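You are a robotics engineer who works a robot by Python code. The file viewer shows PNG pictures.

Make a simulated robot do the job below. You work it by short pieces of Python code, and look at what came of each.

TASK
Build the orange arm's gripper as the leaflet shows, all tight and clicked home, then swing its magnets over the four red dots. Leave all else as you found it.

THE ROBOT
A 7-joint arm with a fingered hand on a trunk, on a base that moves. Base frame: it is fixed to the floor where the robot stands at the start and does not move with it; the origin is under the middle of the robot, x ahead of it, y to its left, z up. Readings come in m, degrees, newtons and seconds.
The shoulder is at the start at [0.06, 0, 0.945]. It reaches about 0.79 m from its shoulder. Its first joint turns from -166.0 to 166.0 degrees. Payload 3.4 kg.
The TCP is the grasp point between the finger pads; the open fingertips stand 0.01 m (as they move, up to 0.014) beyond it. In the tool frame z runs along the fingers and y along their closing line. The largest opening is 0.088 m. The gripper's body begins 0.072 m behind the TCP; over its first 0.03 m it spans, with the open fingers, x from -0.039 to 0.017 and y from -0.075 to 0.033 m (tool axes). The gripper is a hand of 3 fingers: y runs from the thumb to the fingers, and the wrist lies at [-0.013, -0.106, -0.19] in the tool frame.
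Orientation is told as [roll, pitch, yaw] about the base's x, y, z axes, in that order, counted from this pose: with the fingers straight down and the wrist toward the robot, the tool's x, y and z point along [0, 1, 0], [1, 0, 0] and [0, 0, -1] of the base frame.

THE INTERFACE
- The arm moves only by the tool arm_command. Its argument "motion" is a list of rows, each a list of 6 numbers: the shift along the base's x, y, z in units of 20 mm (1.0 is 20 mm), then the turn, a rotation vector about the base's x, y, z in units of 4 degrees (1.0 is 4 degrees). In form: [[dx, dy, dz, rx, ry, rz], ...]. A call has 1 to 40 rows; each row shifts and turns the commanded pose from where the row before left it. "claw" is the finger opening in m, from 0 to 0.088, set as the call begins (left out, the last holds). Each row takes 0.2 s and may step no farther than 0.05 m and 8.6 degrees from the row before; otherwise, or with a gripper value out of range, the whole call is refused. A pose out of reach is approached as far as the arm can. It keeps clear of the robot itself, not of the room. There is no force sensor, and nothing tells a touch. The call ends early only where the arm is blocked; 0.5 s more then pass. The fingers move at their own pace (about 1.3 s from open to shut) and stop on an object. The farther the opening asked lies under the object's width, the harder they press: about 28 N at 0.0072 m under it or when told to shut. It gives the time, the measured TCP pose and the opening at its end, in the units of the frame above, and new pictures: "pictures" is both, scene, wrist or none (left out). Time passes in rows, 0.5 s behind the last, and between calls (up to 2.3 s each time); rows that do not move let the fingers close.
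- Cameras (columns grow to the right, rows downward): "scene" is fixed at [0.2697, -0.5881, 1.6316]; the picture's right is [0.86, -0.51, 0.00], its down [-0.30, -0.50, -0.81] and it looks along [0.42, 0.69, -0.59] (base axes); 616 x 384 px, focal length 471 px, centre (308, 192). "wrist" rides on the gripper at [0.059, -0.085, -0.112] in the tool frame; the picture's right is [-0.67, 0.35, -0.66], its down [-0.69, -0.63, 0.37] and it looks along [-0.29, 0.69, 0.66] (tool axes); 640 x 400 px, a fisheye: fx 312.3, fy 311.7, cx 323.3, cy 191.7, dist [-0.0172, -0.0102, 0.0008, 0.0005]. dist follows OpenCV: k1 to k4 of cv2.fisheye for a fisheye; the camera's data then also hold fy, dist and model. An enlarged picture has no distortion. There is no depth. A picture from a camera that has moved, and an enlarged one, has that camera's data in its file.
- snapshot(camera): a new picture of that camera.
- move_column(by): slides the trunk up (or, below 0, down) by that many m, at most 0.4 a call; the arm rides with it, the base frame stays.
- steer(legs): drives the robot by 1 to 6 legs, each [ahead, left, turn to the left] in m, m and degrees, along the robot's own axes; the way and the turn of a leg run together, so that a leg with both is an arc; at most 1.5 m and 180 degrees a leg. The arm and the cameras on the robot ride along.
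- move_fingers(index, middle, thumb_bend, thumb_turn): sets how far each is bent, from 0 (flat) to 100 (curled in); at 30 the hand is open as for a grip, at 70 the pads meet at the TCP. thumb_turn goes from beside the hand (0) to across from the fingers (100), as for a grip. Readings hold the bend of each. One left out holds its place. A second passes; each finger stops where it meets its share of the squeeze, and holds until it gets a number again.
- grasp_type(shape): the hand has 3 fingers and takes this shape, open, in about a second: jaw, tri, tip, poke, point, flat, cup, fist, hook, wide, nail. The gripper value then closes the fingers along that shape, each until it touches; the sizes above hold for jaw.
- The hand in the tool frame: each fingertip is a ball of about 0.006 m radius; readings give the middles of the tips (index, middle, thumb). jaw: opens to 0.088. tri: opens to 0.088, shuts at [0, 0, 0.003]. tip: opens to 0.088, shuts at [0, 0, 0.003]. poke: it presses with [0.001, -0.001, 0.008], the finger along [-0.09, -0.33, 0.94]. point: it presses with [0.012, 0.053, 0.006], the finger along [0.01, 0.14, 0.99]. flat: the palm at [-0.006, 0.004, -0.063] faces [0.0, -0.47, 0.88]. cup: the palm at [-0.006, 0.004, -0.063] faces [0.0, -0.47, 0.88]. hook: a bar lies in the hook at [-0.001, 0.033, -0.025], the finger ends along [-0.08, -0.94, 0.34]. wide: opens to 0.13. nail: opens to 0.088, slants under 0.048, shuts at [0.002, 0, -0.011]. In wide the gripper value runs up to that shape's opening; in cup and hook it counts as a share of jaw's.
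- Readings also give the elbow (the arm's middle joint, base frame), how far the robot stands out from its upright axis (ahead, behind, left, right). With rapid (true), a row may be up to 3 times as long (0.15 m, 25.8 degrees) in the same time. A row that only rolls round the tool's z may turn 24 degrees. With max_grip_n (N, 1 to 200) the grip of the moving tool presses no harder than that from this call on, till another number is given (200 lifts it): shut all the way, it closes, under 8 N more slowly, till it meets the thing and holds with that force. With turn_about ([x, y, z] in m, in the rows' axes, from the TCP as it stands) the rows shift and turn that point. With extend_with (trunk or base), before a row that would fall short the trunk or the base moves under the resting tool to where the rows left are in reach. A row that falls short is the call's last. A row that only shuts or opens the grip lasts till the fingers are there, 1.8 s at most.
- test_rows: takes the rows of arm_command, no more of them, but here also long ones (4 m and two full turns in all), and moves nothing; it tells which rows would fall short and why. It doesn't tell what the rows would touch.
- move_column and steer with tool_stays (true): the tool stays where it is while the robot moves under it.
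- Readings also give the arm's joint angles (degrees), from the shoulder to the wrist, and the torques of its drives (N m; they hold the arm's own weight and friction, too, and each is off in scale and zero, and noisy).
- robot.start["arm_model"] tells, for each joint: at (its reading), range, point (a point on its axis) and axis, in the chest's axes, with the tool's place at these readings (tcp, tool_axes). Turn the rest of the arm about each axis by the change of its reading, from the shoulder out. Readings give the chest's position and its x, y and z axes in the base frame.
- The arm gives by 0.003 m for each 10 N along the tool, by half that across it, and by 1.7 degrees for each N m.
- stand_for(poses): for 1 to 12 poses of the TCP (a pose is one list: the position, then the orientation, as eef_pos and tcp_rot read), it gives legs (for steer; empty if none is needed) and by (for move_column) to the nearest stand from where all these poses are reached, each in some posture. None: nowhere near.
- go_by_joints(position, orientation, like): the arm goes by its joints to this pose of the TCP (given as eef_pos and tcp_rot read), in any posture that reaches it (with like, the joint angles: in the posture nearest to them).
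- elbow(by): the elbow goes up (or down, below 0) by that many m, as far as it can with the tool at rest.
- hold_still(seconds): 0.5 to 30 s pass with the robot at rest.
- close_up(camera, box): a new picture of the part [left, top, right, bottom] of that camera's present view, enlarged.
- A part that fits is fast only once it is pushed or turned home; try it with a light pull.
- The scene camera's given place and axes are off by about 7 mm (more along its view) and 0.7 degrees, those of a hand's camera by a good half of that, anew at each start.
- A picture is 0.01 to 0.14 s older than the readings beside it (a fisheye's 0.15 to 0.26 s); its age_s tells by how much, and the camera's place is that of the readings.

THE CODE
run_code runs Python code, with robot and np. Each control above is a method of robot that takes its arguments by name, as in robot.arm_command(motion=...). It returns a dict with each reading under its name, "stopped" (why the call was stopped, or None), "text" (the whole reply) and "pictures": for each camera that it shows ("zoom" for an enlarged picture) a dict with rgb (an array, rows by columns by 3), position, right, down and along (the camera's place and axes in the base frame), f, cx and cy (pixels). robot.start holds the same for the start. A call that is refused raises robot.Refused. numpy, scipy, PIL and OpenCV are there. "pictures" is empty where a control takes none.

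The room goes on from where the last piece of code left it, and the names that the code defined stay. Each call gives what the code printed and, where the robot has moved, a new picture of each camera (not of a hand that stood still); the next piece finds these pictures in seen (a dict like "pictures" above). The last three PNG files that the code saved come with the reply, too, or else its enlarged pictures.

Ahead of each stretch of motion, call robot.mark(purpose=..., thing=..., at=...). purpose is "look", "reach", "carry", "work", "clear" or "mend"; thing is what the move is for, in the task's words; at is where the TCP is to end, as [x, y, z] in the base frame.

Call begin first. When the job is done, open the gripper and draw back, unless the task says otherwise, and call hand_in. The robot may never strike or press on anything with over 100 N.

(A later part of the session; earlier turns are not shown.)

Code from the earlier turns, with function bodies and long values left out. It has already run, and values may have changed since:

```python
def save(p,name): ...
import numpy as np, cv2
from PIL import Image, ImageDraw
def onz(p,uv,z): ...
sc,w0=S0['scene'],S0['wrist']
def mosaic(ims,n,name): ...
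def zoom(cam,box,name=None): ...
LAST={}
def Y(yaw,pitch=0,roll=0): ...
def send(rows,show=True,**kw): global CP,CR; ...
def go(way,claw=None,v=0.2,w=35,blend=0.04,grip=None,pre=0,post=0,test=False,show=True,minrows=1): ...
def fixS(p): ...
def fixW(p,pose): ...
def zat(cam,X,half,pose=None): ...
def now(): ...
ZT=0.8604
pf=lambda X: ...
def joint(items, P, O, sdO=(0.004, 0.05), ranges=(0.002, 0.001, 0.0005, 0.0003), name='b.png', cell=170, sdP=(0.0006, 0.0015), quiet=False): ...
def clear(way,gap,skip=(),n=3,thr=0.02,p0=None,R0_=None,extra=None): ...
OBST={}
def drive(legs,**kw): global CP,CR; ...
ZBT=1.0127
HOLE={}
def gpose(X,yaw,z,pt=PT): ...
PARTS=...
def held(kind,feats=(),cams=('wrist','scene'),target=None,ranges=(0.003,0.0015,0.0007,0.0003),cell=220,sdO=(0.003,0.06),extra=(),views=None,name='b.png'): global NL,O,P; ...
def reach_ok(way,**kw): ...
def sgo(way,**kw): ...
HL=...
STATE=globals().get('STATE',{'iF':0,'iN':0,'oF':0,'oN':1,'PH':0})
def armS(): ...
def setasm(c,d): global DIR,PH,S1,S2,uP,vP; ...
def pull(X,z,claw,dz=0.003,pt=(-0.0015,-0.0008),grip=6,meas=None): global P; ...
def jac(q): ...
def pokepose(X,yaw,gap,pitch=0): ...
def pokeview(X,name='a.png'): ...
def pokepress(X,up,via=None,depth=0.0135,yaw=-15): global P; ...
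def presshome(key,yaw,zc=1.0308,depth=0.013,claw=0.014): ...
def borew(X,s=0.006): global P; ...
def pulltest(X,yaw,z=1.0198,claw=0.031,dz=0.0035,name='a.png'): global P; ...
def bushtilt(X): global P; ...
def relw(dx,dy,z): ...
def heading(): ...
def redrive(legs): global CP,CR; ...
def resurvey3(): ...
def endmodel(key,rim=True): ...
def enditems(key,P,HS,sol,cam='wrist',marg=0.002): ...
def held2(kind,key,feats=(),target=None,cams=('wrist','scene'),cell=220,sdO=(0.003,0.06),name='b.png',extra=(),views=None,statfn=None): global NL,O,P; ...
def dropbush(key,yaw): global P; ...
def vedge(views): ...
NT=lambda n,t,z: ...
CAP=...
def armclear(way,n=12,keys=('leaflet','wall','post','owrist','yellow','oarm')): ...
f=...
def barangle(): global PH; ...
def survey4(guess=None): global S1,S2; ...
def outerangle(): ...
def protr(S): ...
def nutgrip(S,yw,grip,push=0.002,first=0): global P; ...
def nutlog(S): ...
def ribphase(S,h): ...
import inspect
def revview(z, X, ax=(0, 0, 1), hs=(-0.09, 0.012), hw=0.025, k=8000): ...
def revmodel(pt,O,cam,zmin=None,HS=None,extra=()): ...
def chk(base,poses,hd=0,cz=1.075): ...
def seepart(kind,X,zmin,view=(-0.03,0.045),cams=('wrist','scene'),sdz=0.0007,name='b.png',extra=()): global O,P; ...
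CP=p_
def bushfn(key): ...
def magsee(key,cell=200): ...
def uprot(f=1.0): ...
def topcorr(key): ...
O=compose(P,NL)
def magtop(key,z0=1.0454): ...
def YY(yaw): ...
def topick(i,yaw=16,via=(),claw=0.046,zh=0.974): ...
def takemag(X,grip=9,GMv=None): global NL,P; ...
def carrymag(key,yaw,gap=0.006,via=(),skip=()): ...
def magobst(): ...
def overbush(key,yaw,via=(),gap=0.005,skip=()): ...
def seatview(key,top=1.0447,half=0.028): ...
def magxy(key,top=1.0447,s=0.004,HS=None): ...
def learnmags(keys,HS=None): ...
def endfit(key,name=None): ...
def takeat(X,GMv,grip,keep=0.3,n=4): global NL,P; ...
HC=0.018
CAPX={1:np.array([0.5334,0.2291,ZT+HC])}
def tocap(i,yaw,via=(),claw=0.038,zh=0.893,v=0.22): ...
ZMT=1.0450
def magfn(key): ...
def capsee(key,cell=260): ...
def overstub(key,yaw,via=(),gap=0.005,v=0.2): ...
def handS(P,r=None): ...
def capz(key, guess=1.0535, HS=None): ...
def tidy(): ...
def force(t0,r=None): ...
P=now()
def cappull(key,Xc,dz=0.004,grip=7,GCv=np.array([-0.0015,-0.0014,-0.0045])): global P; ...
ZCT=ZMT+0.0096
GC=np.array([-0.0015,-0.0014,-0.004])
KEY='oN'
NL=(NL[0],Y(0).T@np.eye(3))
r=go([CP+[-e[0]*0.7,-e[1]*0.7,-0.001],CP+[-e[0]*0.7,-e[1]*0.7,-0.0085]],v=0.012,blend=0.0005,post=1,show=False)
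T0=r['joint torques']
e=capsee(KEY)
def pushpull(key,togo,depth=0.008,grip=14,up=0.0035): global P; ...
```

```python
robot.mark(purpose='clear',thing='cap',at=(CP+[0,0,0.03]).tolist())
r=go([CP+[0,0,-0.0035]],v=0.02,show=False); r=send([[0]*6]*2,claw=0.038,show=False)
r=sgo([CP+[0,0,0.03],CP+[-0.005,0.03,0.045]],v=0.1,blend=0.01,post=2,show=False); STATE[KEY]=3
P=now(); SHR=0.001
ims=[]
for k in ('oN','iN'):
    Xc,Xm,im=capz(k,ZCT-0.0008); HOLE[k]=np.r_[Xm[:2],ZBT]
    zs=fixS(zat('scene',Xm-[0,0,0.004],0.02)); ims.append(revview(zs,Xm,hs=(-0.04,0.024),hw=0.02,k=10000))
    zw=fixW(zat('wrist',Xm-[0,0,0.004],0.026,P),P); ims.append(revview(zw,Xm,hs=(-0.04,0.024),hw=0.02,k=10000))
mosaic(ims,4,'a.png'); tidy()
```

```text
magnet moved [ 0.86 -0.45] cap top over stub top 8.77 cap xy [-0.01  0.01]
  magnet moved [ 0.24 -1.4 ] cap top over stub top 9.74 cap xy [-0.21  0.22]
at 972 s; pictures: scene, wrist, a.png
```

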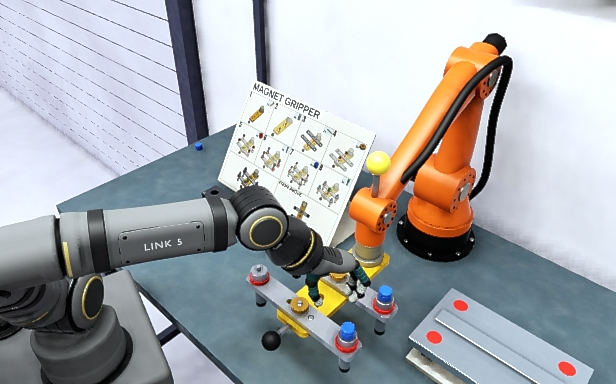

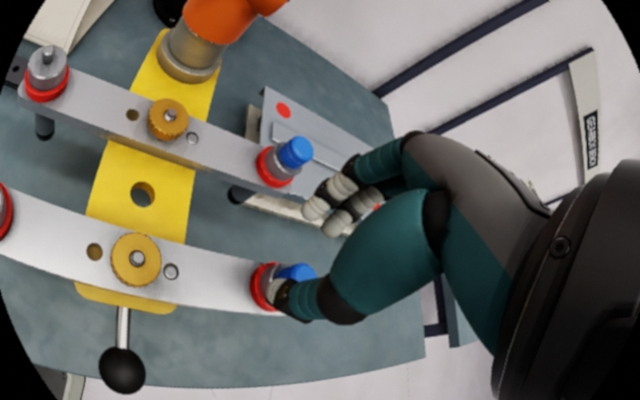

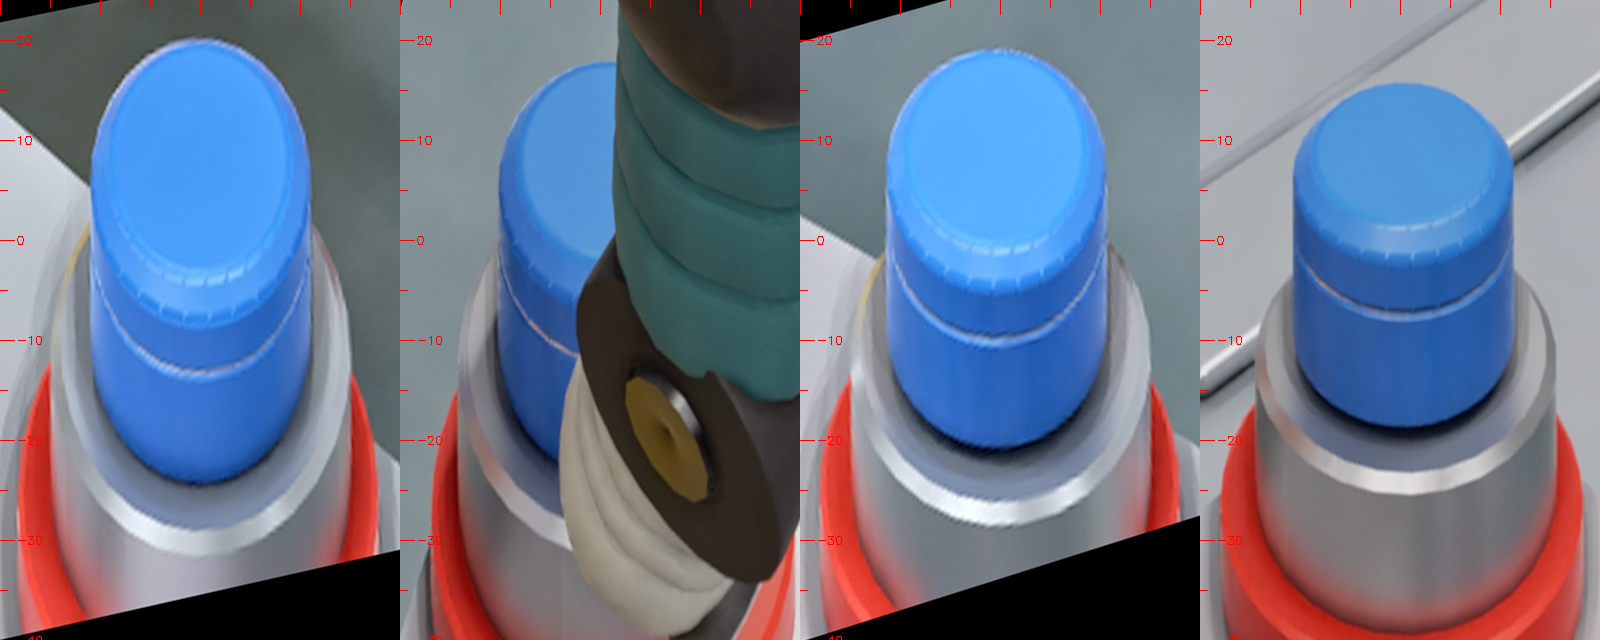

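```python
s=fixS(robot.snapshot(camera='scene')['pictures']['scene'])
z=fixS(zoom('scene',(0,190,310,384))); save(z,'a.png')
S0=fixS(robot.start['pictures']['scene']) if robot.start.get('pictures') else None
if S0: Image.fromarray(S0['rgb']).resize((1232,768),Image.LANCZOS).save('b.png')
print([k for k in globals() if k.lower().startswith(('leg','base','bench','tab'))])
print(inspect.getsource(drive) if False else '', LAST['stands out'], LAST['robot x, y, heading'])
sc_=fixS(sc)
for uv,zz in (((57,207),ZT),((100,252),0.83),((110,252),0.83)): print(uv,onz(sc_,uv,zz).round(3))
```

```text
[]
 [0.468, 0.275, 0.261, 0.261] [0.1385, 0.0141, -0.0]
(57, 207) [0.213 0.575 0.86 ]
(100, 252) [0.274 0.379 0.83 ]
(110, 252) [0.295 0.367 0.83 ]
at 972 s; pictures: a.png, b.png
```

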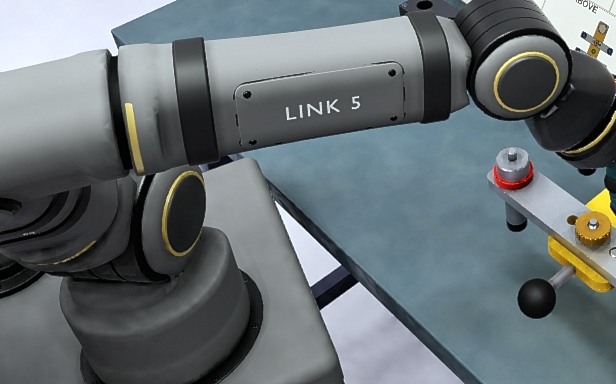

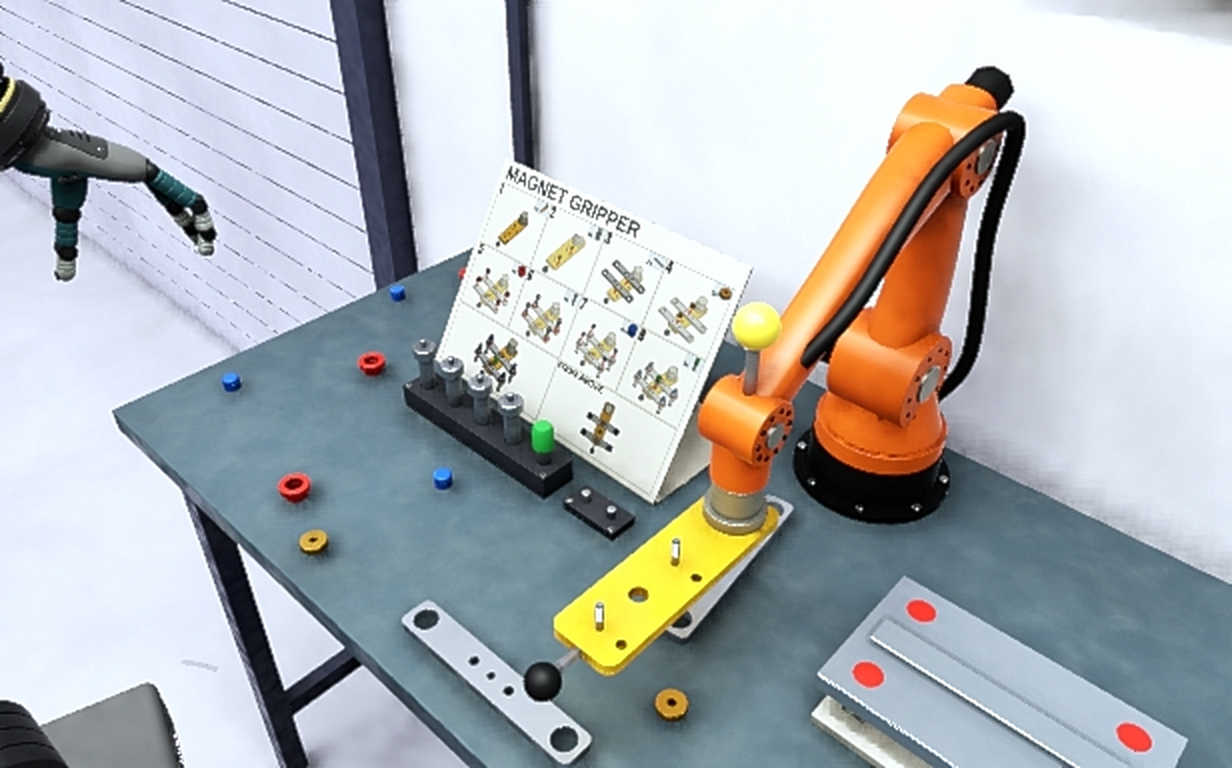

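```python
survey4(); learnmags(('iF','oF'),HS=np.vstack([handS(P),armS()]))
for k in ('iN','oN'):
    Xc,Xm,im=capz(k,ZCT-0.0004); HOLE[k]=np.r_[Xm[:2],ZBT]; HL[k]=tuple(pf(Xm)[:2])
tidy(); print({k:(np.array(HL[k])*1000).round(1).tolist() for k in ('iF','iN','oF','oN')})
robot.mark(purpose='reach',thing='cap',at=np.r_[CAPX[3][:2],0.874].tolist())
f=0.47
r=redrive([[-0.093,0.121,0],[-0.177,0.489,-1],[0.197*f,0.514*f,-60*f]]); print(r['robot x, y, heading'],r['eef_pos'],r['tcp_rot'],r['stopped'])
```

```text
PH [ 0.5766 -0.1389] DIR 13.40 len 95.4 moved [-1.5 -3.3]
<string>:15: RuntimeWarning: Mean of empty slice.
numpy/_core/_methods.py:144: RuntimeWarning: invalid value encountered in scalar divide
  ret = ret.dtype.type(ret / rcount)
Traceback (most recent call last):
  File "code341", line 1, in <module>
    survey4(); learnmags(('iF','oF'),HS=np.vstack([handS(P),armS()]))
               ~~~~~~~~~^^^^^^^^^^^^^^^^^^^^^^^^^^^^^^^^^^^^^^^^^^^^^
  File "code310", line 9, in learnmags
    X=magxy(k,HS=HS); HOLE[k]=np.r_[X[:2],ZBT]; HL[k]=tuple(pf(X)[:2])
  File "code310", line 5, in magxy
    _,O_=joint(it,(np.zeros(3),np.eye(3)),O_,sdO=(np.array([.004,.004,.00002]),0.002),ranges=(s,0.002,0.001,0.0005,0.0003) if k==0 else (0.001,0.0005,0.0003),name=None,quiet=True)
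         ~~~~~^^^^^^^^^^^^^^^^^^^^^^^^^^^^^^^^^^^^^^^^^^^^^^^^^^^^^^^^^^^^^^^^^^^^^^^^^^^^^^^^^^^^^^^^^^^^^^^^^^^^^^^^^^^^^^^^^^^^^^^^^^^^^^^^^^^^^^^^^^^^^^^^^^^^^^^^^^^^^^^^^^^^^
ValueError: cannot convert float NaN to integer
at 972 s; pictures: 3335_zoom.png, 3336_zoom.png, 3337_zoom.png
```

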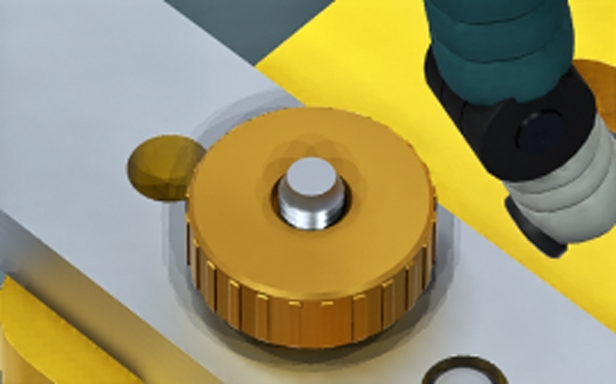

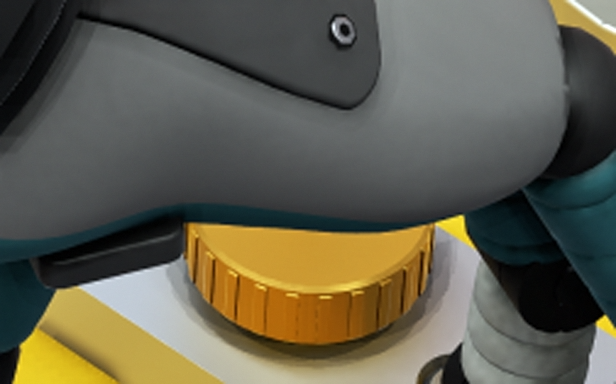

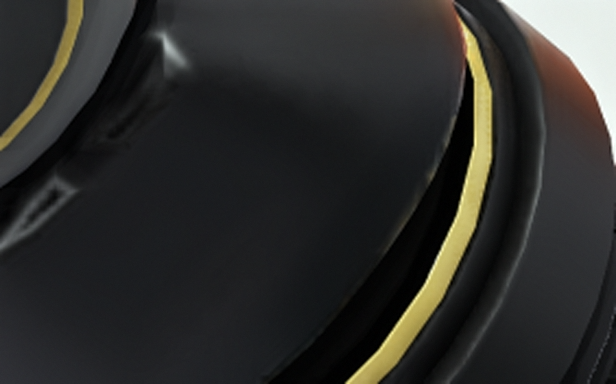

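```python
setasm(np.array([0.5781,-0.1355]),15.98)
robot.mark(purpose='reach',thing='cap',at=np.r_[CAPX[3][:2],0.874].tolist())
f=0.47
r=redrive([[-0.093,0.121,0],[-0.177,0.489,-1],[0.197*f,0.514*f,-60*f]]); print(r['robot x, y, heading'],r['eef_pos'],r['tcp_rot'],r['stopped'])
P=now()
def fullsurvey(show='a.png'):
    survey4(); ims=[]
    for k in ('iF','oF','iN','oN'):
        if STATE[k]==2:
            X=magxy(k,ZMT); HOLE[k]=np.r_[X[:2],ZBT]; HL[k]=tuple(pf(X)[:2]); ims.append(fixS(zat('scene',X-[0,0,0.006],0.03))['rgb'][:,86:530])
        else:
            Xc,Xm,im=capz(k,ZMT+0.009); HOLE[k]=np.r_[Xm[:2],ZBT]; HL[k]=tuple(pf(Xm)[:2]); ims.append(im)
    tidy(); mosaic(ims,4,show)
    print({k:(np.array(HL[k])*1000).round(1).tolist() for k in ('iF','iN','oF','oN')},'bar angles',[round(float(np.degrees(np.arctan2(HL[b+'N'][0]-HL[b+'F'][0],0.2))),2) for b in 'io'])
fullsurvey()
```

```text
t=977.7 pos [0.2771, 0.4256, 1.0914] rot [-1.9, -1.4, -44.2] gap 0.0368 stop None 
  q [-55.3, -37.6, -72.7, 111.7, -43.0, 44.8, 8.1] tips [[0.0049, 0.0247, 0.0048], [-0.0107, 0.0249, 0.0029], [-0.0007, -0.025, 0.0014]] base [0.0377, 0.8328, -30.5] chest [0.0331, 0.8312, 1.0758]
  meas-cmd [1.7 0.1 1.1] [ -2.28  -0.95 -44.35]
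  cmd by test [0.2773 0.4261 1.09  ] mine [0.2754 0.4255 1.0903]  0.0006], [0.5073, 0.8618, -0.0002], [-0.0004, 0.0005, 1.0]]
[0.0377, 0.8328, -30.5] [0.2771, 0.4256, 1.0914] [-1.9, -1.4, -44.2] None
 PH [ 0.5783 -0.136 ] DIR 16.14 len 99.9 moved [ 0.2 -0.5]
  magnet moved [-0.11 -1.14] cap top over stub top 9.68 cap xy [-0.22  0.23]
  magnet moved [0.43 0.13] cap top over stub top 8.77 cap xy [-0.02  0.02]
{'iF': [47.5, 101.0], 'iN': [51.9, -99.1], 'oF': [-49.6, 99.8], 'oN': [-47.8, -99.5]} bar angles [1.26, 0.51]
at 978 s; pictures: scene, wrist, a.png
```

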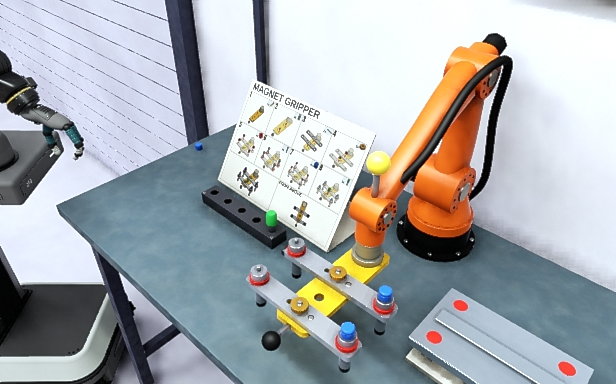

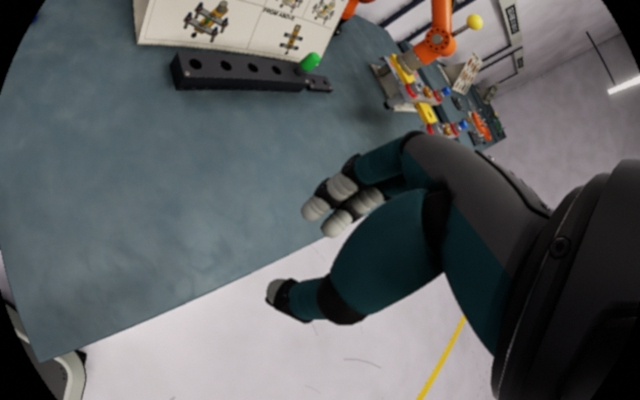

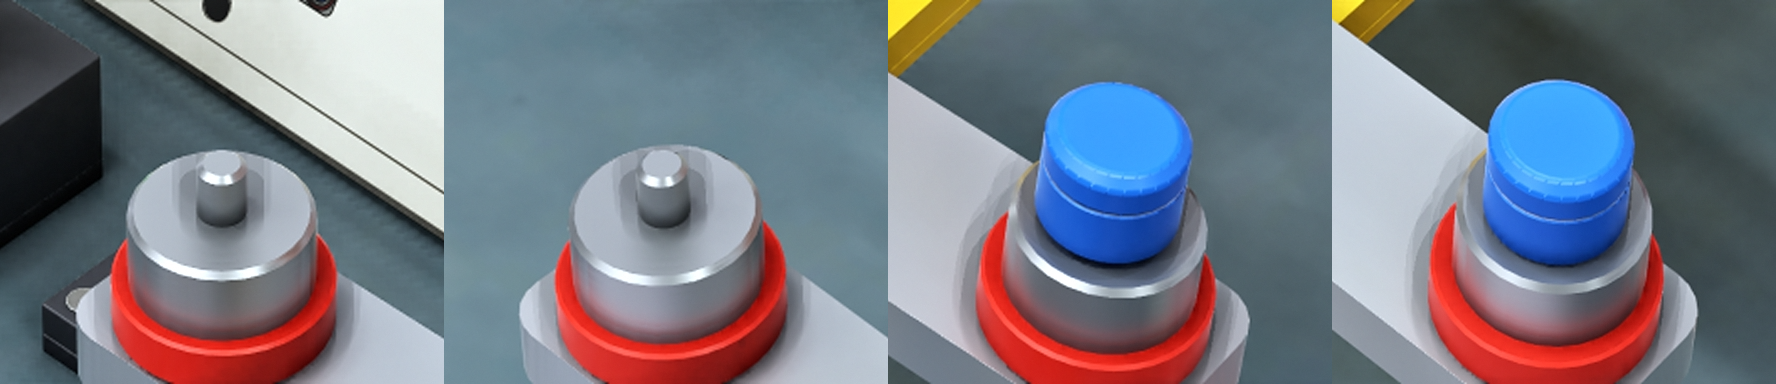

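```python
r=tocap(3,-18,via=[(np.array([0.50,0.59,1.01]),YY(-27))],v=0.22); print(r['joint angles'],r['tcp_rot'])
SHR=0.001
X=seepart('cap',CAPX[3],None,view=(-0.009,0.024),cams=('wrist',),sdz=0.0005)
```

```text
clearance: [('cap3', 6, 'thumb', 0.98)]
arm clearance {} q end [-161.  -56. -127.   85.  -82.   36.   54.] elbow [0.254 0.644 1.203]
[-156.0, -61.6, -118.5, 86.0, -89.0, 40.6, 54.5] [-0.3, 0.2, -17.7]
 joint dP [-0.01  0.    0.25] dO [ 0.19 -0.12 -0.17] [0. 0. 0.] res [0.07]
 part [0.6424 0.6678 0.8781] vs guess [ 1.3  2.2 -0.3] in tool [ 2.9  0.2 14.6] err [-0.6 -1.3 -0.3]
at 982 s; pictures: scene, wrist, b.png
```

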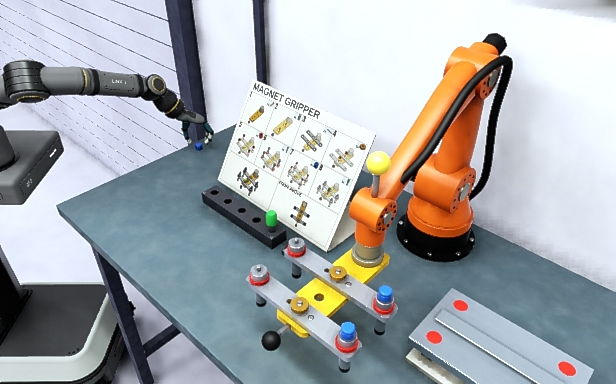

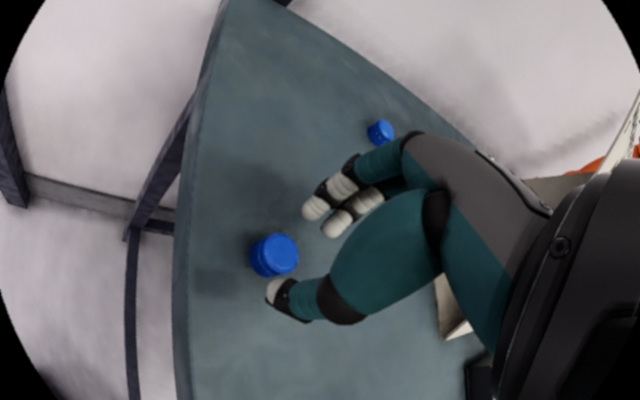

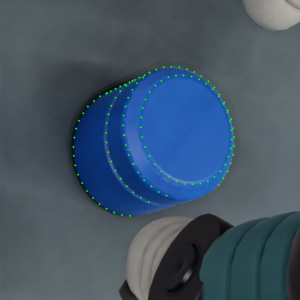

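```python
def farcap(uv):
    P_=now(); w=fixW(w0,P_); X=onz(w,uv,ZT+0.011); X[2]=ZT+HC; z=fixW(zat('wrist',X-[0,0,0.009],0.025,P_),P_); O_=(X,np.eye(3))
    for k in range(2):
        _,O_=joint([(z,revmodel(PARTS['cap'],O_,z['position']),True,False)],(np.zeros(3),np.eye(3)),O_,sdO=(np.array([.005,.005,.0002]),0.001),ranges=(0.003,0.002,0.001,0.0005),name='a.png',quiet=True,cell=240)
    return O_[0]
CAPX[4]=farcap((380,131)); print(CAPX[4],CAP[4]); CAPX[4][2]=ZT+HC
r=takeat(X,GC,7,keep=0.4,n=3); assert 0.008<r['finger_gap']<0.026
KEY='oF'; OBST.pop('cap3',None); NL=(NL[0],Y(0).T@np.eye(3))
robot.mark(purpose='carry',thing='cap',at=np.r_[HOLE[KEY][:2],1.049].tolist())
way=[CP+[0,0,0.05],(np.array([0.52,0.60,1.02]),YY(-24)),(relw(0.45,-0.19,1.10),YY(heading()-4))]
clear(way,0.022); armclear(way)
r=sgo(way,v=0.22,w=35,blend=0.03,show=False); print(r['fingertips'])
r=redrive([[-0.197*f,-0.514*f,60*f+1],[0.16,-0.44,1.3]]); print(r['robot x, y, heading'],r['eef_pos'],r['tcp_rot'],r['stopped'])
SHR=0.0028; bot=held('cap',cell=260)
```

```text
[0.8017 0.5856 0.8784] [0.79  0.585 0.878]
 grip [0.6436, 0.6694, 0.874] [[0.0055, 0.0141, 0.0041], [-0.0087, 0.0154, 0.0029], [-0.0001, -0.0142, 0.002]] 0.0181
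clearance: []
arm clearance {} q end [-76. -55. -71. 105. -61.  61.  14.] elbow [-0.038  0.63   1.234]
[[0.0048, 0.0131, 0.0033], [-0.0097, 0.0137, 0.0034], [0.0006, -0.0137, 0.0019]]
t=992.8 pos [0.4906, 0.0023, 1.101] rot [-0.7, -0.3, -2.6] gap 0.0156 stop None 
  q [-74.8, -54.5, -71.3, 105.1, -59.5, 59.4, 13.2] tips [[0.0057, 0.0134, 0.0034], [-0.0084, 0.0142, 0.0035], [-0.0004, -0.0138, 0.0023]] base [0.0334, 0.183, 0.8] chest [0.0344, 0.1843, 1.0766]
  meas-cmd [ 0.4 -1.3  1.6] [-0.77  0.32 -3.19]
  cmd by test [0.4894 0.0029 1.1007] mine [0.4902 0.0036 1.0994] 0.0005], [-0.0148, 0.9999, 0.0001], [-0.0005, -0.0001, 1.0]]
[0.0334, 0.183, 0.8] [0.4906, 0.0023, 1.101] [-0.7, -0.3, -2.6] None
 joint dP [0.68 0.37 0.6 ] dO [ 0.07 -0.09  0.07] [ 0.2  0.3 -4. ] res [0.11, 0.13]
 top [ 0.491  -0.0005  1.1072] tilt deg [ 0.1 -2.5] in tool [-3.2  0.6 -6. ] err [ 1.2 -0.3  0.5]
at 993 s; pictures: scene, wrist, a.png, b.png
```

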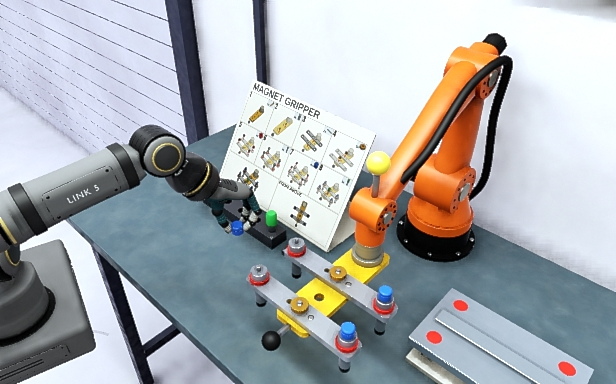

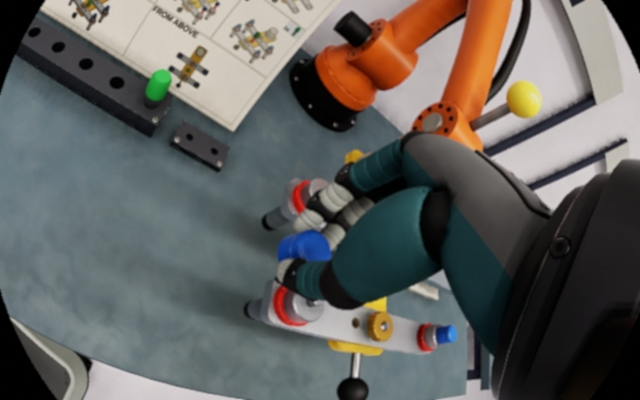

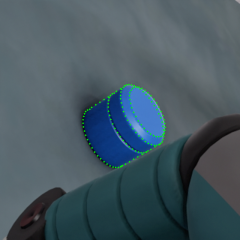

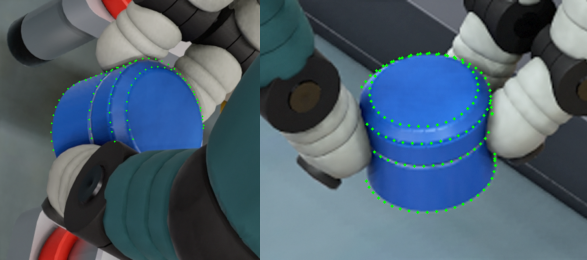

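```python
r=overstub(KEY,-4,gap=0.004,v=0.1)
print(r['fingertips'],r['tcp_rot']); e=capsee(KEY)
```

```text
oF magnet vs model [ 0. -0.]
clearance: [('topoF', 1, 'held', 0.92)]
arm clearance {} q end [-78. -57. -80. 102. -65.  56.   9.] elbow [ 0.085 -0.034  1.223]
[[0.0057, 0.0134, 0.0034], [-0.0084, 0.0142, 0.0035], [0.0001, -0.0133, 0.0034]] [-3.6, -0.6, -3.5]
 joint dP [ 0.32 -0.26 -0.69] dO [-0.08  0.09  0.  ] [-0.4 -0.3 -0. ] res [0.15, 0.19, 0.09]
 pre [1.6 1.  0.7] top [ 0.5043 -0.0522  1.0647] tilt [-1.1  0. ] in tool [-2.8 -0.3 -6.3] err [ 3.4  0.9 -2. ]
 bottom rel target mm [1.8  1.75 1.73]
at 995 s; pictures: scene, wrist, b.png
```

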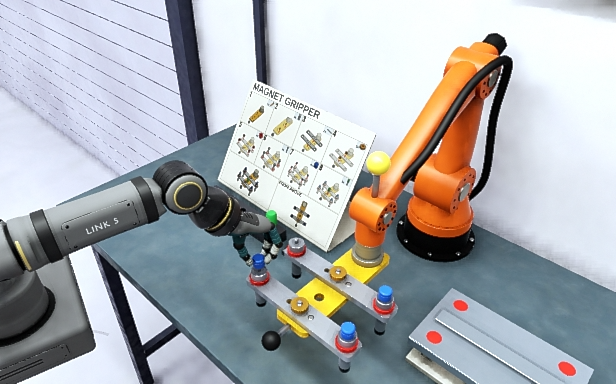

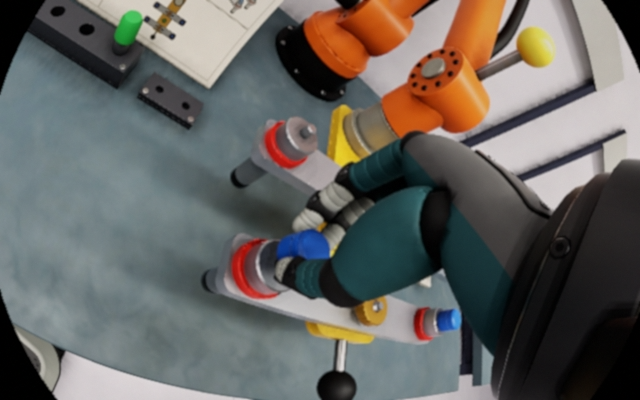

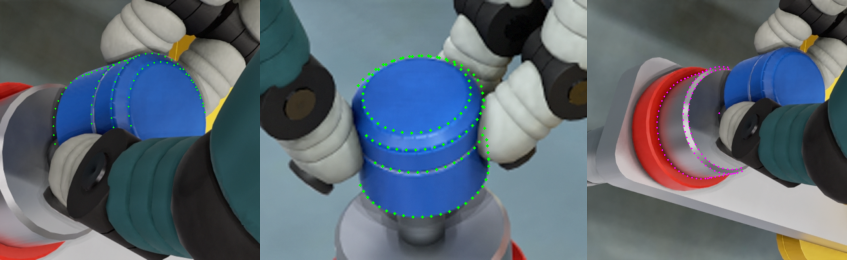

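```python
e=capsee(KEY); e=capsee(KEY)
assert np.linalg.norm(e[:2])<0.004 and e[2]>0.0005
r=go([CP+[-e[0]*0.8,-e[1]*0.8,0]],v=0.008,post=2,show=False); print(r['eef_pos'])
e=capsee(KEY)
```

```text
joint dP [ 0.29 -0.22 -0.62] dO [ 0.01  0.03 -0.26] [0.7 0.3 0.1] res [0.13, 0.19, 0.09]
 pre [1.6 1.  0.7] top [ 0.5044 -0.0522  1.0646] tilt [-1.1 -0.5] in tool [-2.8 -0.2 -6.1] err [ 3.4  1.  -2. ]
 bottom rel target mm [1.88 1.91 1.65]
 joint dP [ 0.31 -0.23 -0.63] dO [-0.08  0.07 -0.24] [0.2 0.1 0. ] res [0.12, 0.19, 0.11]
 pre [1.6 1.  0.7] top [ 0.5044 -0.0522  1.0646] tilt [-0.8 -0.5] in tool [-2.8 -0.3 -6.3] err [ 3.4  0.9 -2.1]
 bottom rel target mm [1.78 1.92 1.64]
[0.5005, -0.0531, 1.0608]
 joint dP [ 0.1  -0.08 -0.19] dO [ 0.02  0.02 -0.1 ] [ 0.  -0.3  1.9] res [0.07, 0.15, 0.04]
 pre [-0.1  1.4 -0.5] top [ 0.5017 -0.0546  1.0652] tilt [-0.8  0.1] in tool [-3.2  0.8 -5.5] err [ 1.3  0.5 -0.8]
 bottom rel target mm [-0.85 -0.72  2.2 ]
at 996 s; pictures: scene, wrist, b.png
```

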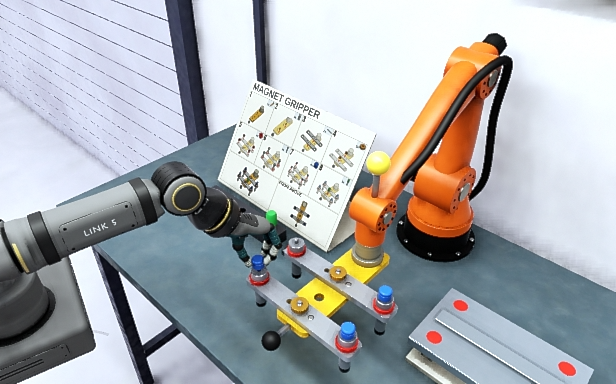

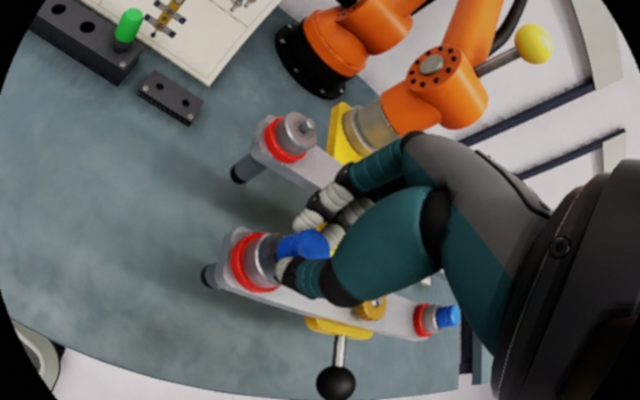

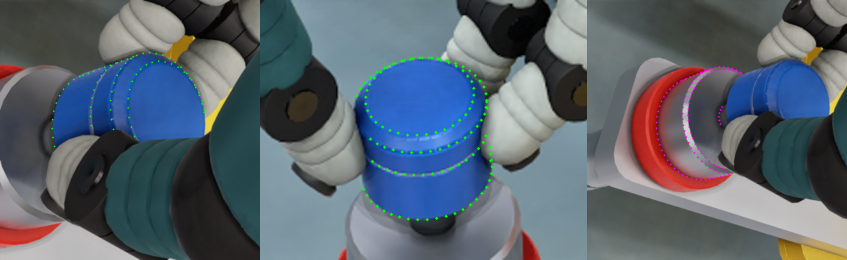

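```python
r=go([CP+[-e[0]*0.6,-e[1]*0.6,-0.0012],CP+[-e[0]*0.6,-e[1]*0.6,-0.0085]],v=0.012,blend=0.0005,post=1,show=False); print(r['eef_pos'],r['fingertips'],r['joint torques']); T0=r['joint torques']
e=capsee(KEY); SHR=0.001; Xc,Xm,im0=capz(KEY,O[0][2]); SHR=0.0028; tidy()
```

```text
[0.5006, -0.0513, 1.0514] [[0.0057, 0.0134, 0.0029], [-0.0084, 0.0142, 0.0035], [0.0001, -0.0145, 0.0018]] [-0.38, 7.25, 5.06, -3.16, -0.04, -0.39, 0.02]
 joint dP [ 0.11 -0.11 -0.25] dO [-0.08 -0.15 -0.14] [ 1.1 -0.6 -0.2] res [0.08, 0.15, 0.06]
 pre [0.1 0.9 0.4] top [ 0.5021 -0.0546  1.0581] tilt [-1.  -1.8] in tool [-3.9  1.  -5.7] err [0.9 0.8 0.2]
 bottom rel target mm [-0.43 -0.12 -4.94]
  magnet moved [-0.27  0.05] cap top over stub top 12.41 cap xy [-0.06  0.03]
at 997 s; pictures: scene, wrist, b.png
```

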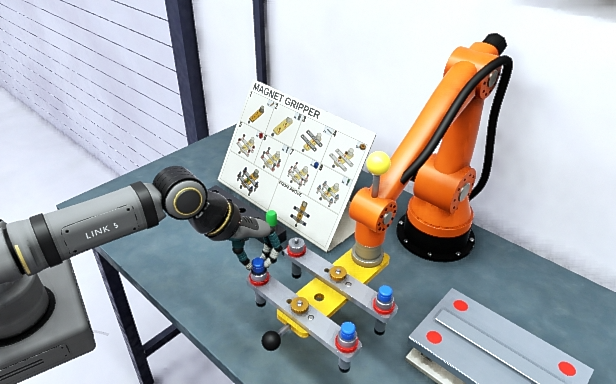

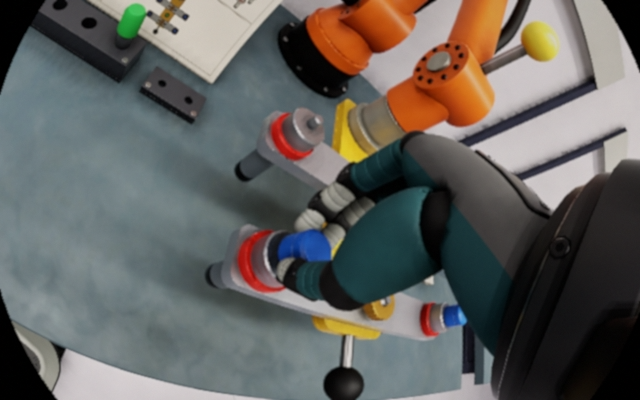

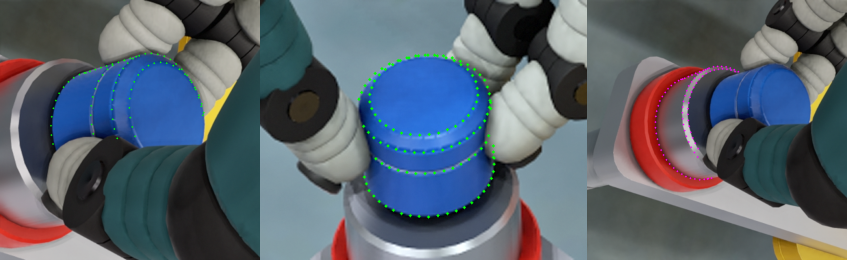

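```python
robot.mark(purpose='work',thing='cap',at=(CP-[0,0,0.004]).tolist())
r=go([CP+[0,0,-0.0048]],v=0.005,post=1,show=False); P=now(); print(P[0],((P[0]-CP)*1000).round(1),r['fingertips'],force(T0)[0])
SHR=0.001; Xc,Xm,im1=capz(KEY,ZMT+0.009); SHR=0.0028; mosaic([im0,im1],2,'a.png'); tidy()
```

```text
[ 0.5011 -0.0512  1.0473] [0.6 0.7 0.2] [[0.0057, 0.0134, 0.0029], [-0.0084, 0.0142, 0.0035], [0.0007, -0.0124, 0.0017]] [-1.   0.7 -2. ]
  magnet moved [-0.31  0.08] cap top over stub top 9.36 cap xy [-0.01  0.01]
at 999 s; pictures: scene, wrist, a.png
```

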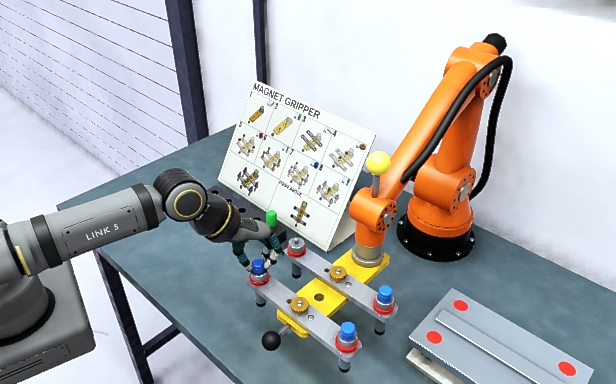

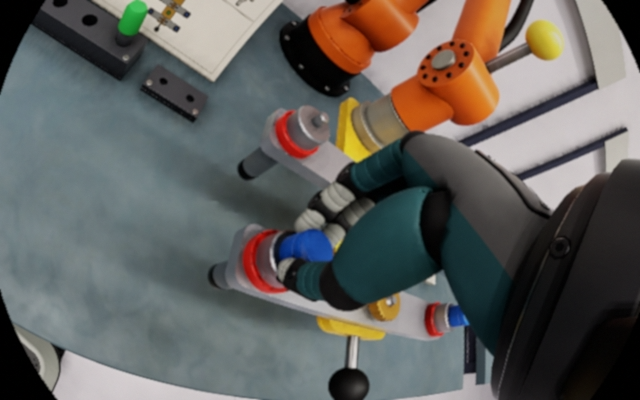

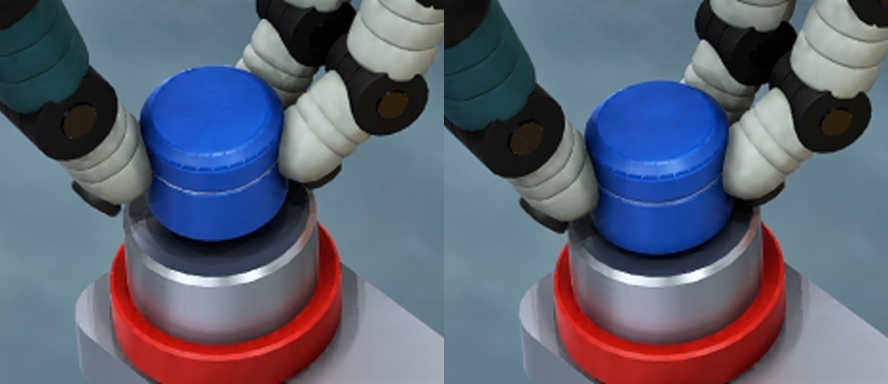

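```python
r=go([CP+[0,0,-0.008]],v=0.014,grip=14,post=2,show=False); P=now()
print(' pushed',P[0],'err',((P[0]-CP)*1000).round(1),r['fingertips'],force(T0)[0]); zp=P[0][2]
SHR=0.001; Xc,Xm,im2=capz(KEY,ZMT+0.009); SHR=0.0028; mosaic([im1,im2],2,'a.png'); tidy()
```

```text
pushed [ 0.5007 -0.0518  1.0441] err [0.2 0.  5.1] [[0.0059, 0.0101, 0.0023], [-0.01, 0.0129, 0.0021], [0.0001, -0.0114, 0.0009]] [ -0.3  -0.2 -11.6]
  magnet moved [-0.34 -0.03] cap top over stub top 7.98 cap xy [ 0.02 -0.01]
at 1001 s; pictures: scene, wrist, a.png
```

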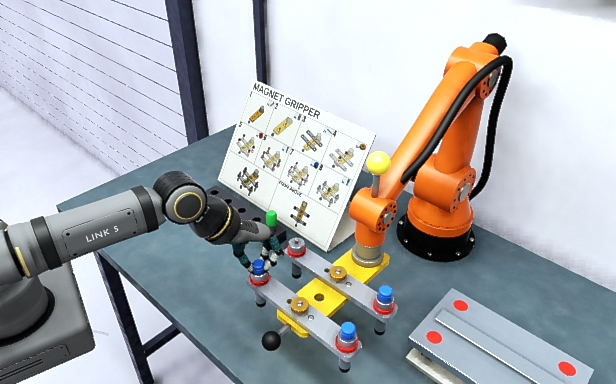

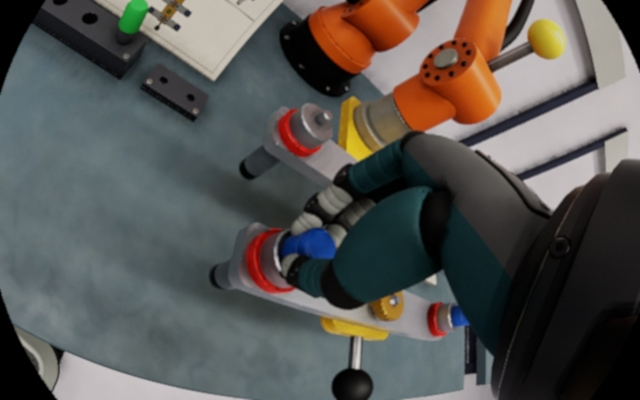

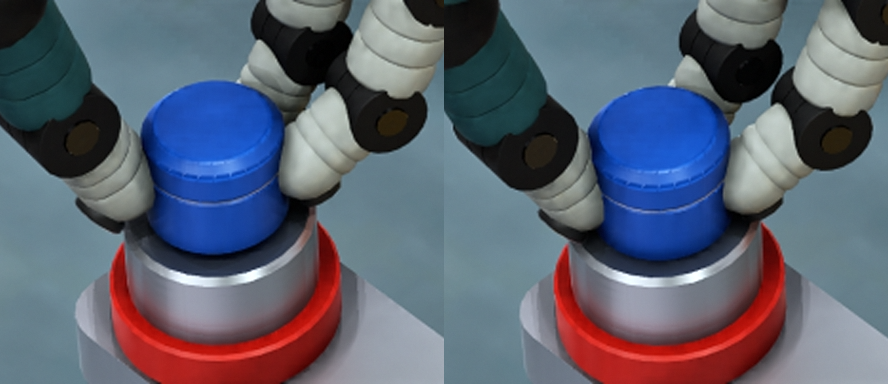

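```python
r=go([np.r_[CP[:2],zp+0.004]],v=0.02,post=2,show=False); P=now()
print(' pulled',P[0],'err',((P[0]-CP)*1000).round(1),r['fingertips'],force(T0)[0],r['joint torques'])
i1=fixS(zat('scene',np.r_[HOLE[KEY][:2],ZMT-0.006],0.03))['rgb'][:,86:530]; mosaic([im2,i1],2,'a.png')
```

```text
pulled [ 0.5015 -0.0513  1.0471] err [ 1.   0.5 -1. ] [[0.0059, 0.0098, 0.0032], [-0.0095, 0.0128, 0.003], [0.0016, -0.0106, 0.0027]] [-1.6  0.8  2.6] [-0.09, 7.18, 6.15, -3.18, 0.0, -0.56, 0.04]
at 1002 s; pictures: scene, wrist, a.png
```

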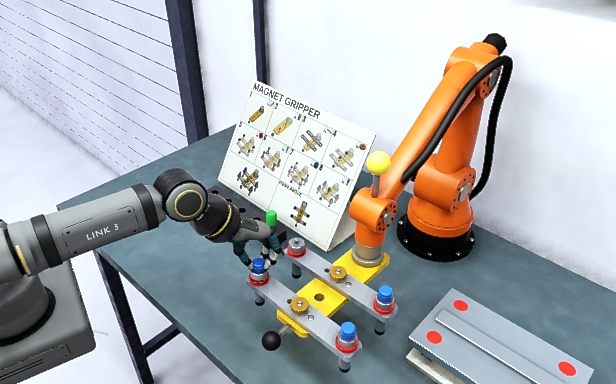

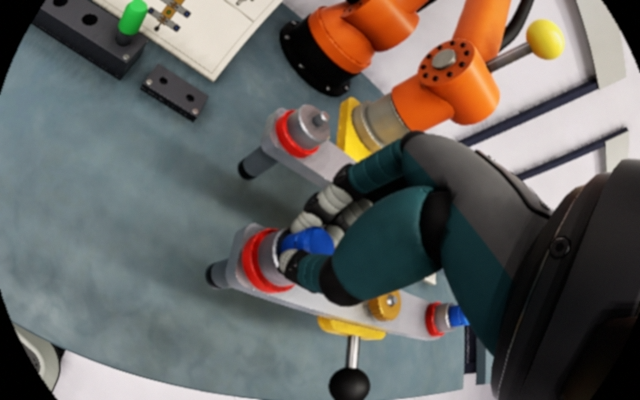

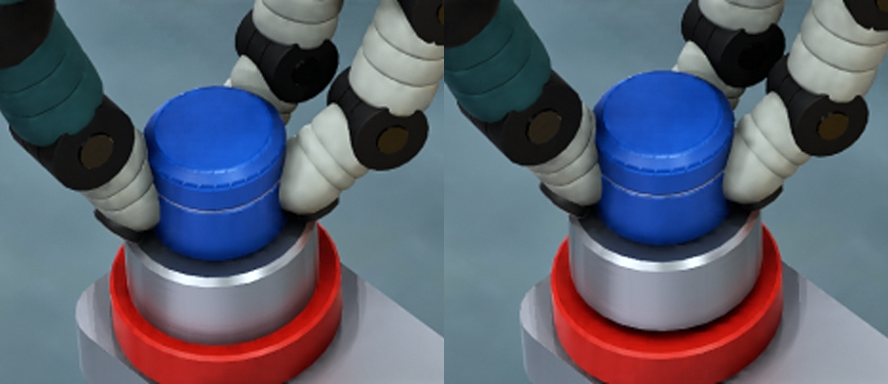

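```python
robot.mark(purpose='clear',thing='cap',at=(CP+[0,0,0.03]).tolist())
r=go([CP+[0,0,-0.0035]],v=0.02,show=False); r=send([[0]*6]*2,claw=0.038,show=False); STATE[KEY]=3
robot.mark(purpose='reach',thing='cap',at=np.r_[CAPX[4][:2],0.874].tolist())
r=sgo([CP+[0,0,0.035],(relw(0.43,0.0,1.08),YY(heading()+8))],v=0.2,blend=0.02,show=False)
r=redrive([[-0.157,0.443,-1.8],[0.197,0.514,-60]]); print(r['robot x, y, heading'],r['eef_pos'],r['tcp_rot'],r['stopped'])
P=now(); SHR=0.001; fullsurvey()
c,R=gpose(CAPX[4],-30,0.893)
way=[(np.array([0.68,0.615,1.0]),YY(-36)),(np.r_[c[:2],0.925],YY(-30)),(c,YY(-30))]
clear(way,0.038,thr=0.08); armclear(way); print(reach_ok(way))
```

```text
t=1013.4 pos [0.4933, 0.5688, 1.0792] rot [0.0, 0.2, -50.9] gap 0.038 stop None 
  q [-78.0, -46.4, -59.3, 124.6, -56.8, 52.1, 31.1] tips [[0.0044, 0.0248, 0.0032], [-0.0108, 0.0251, 0.004], [-0.0005, -0.0262, 0.0027]] base [0.2762, 0.937, -59.5] chest [0.2747, 0.9375, 1.0773]
  meas-cmd [ 0.7  0.8 -0.9] [ -0.34   0.76 -51.51]
  cmd by test [0.4942 0.5703 1.079 ] mine [0.4926 0.568  1.0801] cut short: leg 2
[0.2762, 0.937, -59.5] [0.4933, 0.5688, 1.0792] [0.0, 0.2, -50.9] None
 PH [ 0.5783 -0.1362] DIR 16.24 len 99.9 moved [ 0.  -0.1]
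  magnet moved [-0.26  0.62] cap top over stub top 7.96 cap xy [-0.04  0.01]
  magnet moved [-0.1  -0.16] cap top over stub top 9.69 cap xy [-0.22  0.23]
  magnet moved [-0.08 -0.12] cap top over stub top 8.83 cap xy [-0.02  0.02]
{'iF': [47.5, 101.0], 'iN': [51.7, -99.2], 'oF': [-49.7, 100.5], 'oN': [-47.9, -99.6]} bar angles [1.21, 0.5]
clearance: [('cap4', 3, 'thumb', 0.98), ('leafbase', 41, 'middle', 0.98), ('leaflet', 52, 'palm', 0.71)]
arm clearance {'leaflet': 78} q end [-161.  -81.  -98.   84. -105.   54.   44.] elbow [0.39  0.639 1.114]
True
at 1013 s; pictures: scene, wrist, a.png
```

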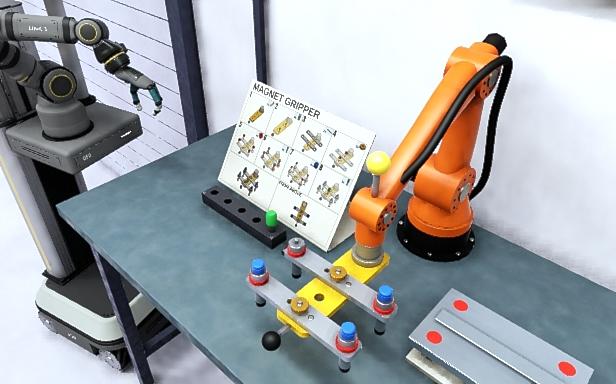

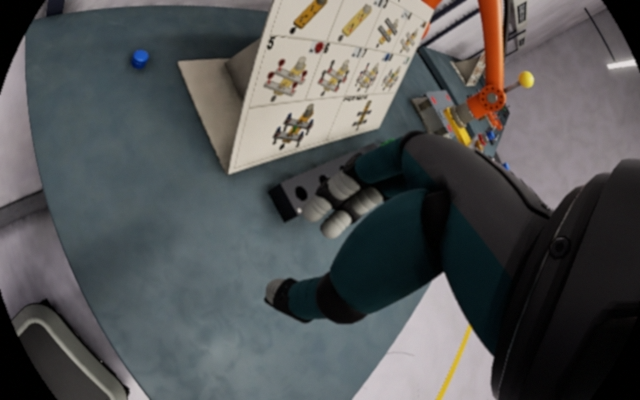

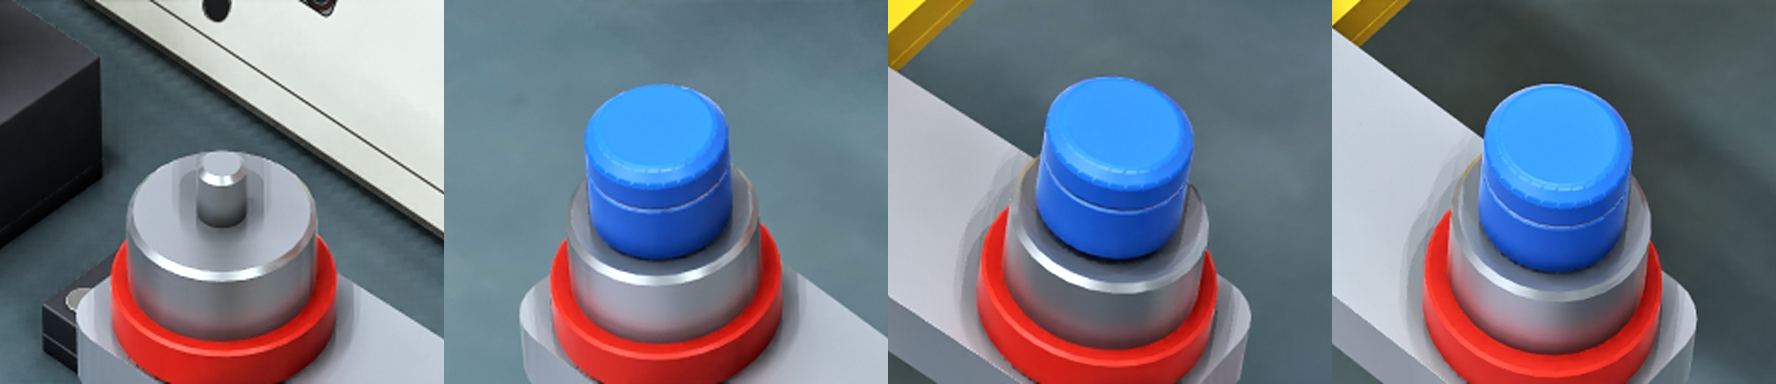

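```python
print(r['text'][-420:])
X4=farcap((140,58)); print(X4,CAPX[4])
```

```text
: [-78.0, -46.4, -59.3, 124.6, -56.8, 52.1, 31.1]
joint torques: [-0.14, 3.13, 3.67, -4.05, -0.12, -0.42, 0.0]
elbow: [0.1493, 0.803, 1.2704]
trunk travel left (down, up): [-0.551, 0.039]
robot x, y, heading: [0.2762, 0.937, -59.5]
stands out: [0.483, 0.278, 0.279, 0.275]
chest position: [0.2747, 0.9375, 1.0773]
chest axes: [[0.5081, -0.8613, 0.0007], [0.8613, 0.5081, 0.0001], [-0.0004, 0.0006, 1.0]]
cut short: leg 2
[0.8001 0.5856 0.8784] [0.8017 0.5856 0.8784]
at 1013 s; pictures: a.png
```

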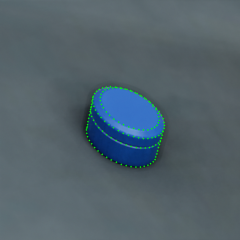

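```python
CAPX[4]=np.array([0.8009,0.5856,ZT+HC])
r=tocap(4,-28,via=[(np.array([0.68,0.625,1.0]),YY(-35))],v=0.2); print(r['joint angles'],r['tcp_rot'])
X=seepart('cap',CAPX[4],None,view=(-0.009,0.024),cams=('wrist',),sdz=0.0005)
```

```text
clearance: [('cap4', 3, 'thumb', 0.98)]
arm clearance {'leaflet': 74} q end [-161.  -81.  -98.   84. -104.   53.   41.] elbow [0.39  0.639 1.113]
[-163.9, -69.5, -110.4, 83.0, -91.1, 42.7, 41.3] [-0.5, -0.2, -27.5]
 joint dP [-0.    0.    0.21] dO [ 0.06 -0.08 -0.14] [ 0. -0. -0.] res [0.1]
 part [0.7992 0.5865 0.8781] vs guess [-1.7  0.9 -0.3] in tool [ 1.2 -2.6 15.7] err [-1.  -1.6  0.8]
at 1016 s; pictures: scene, wrist, b.png
```

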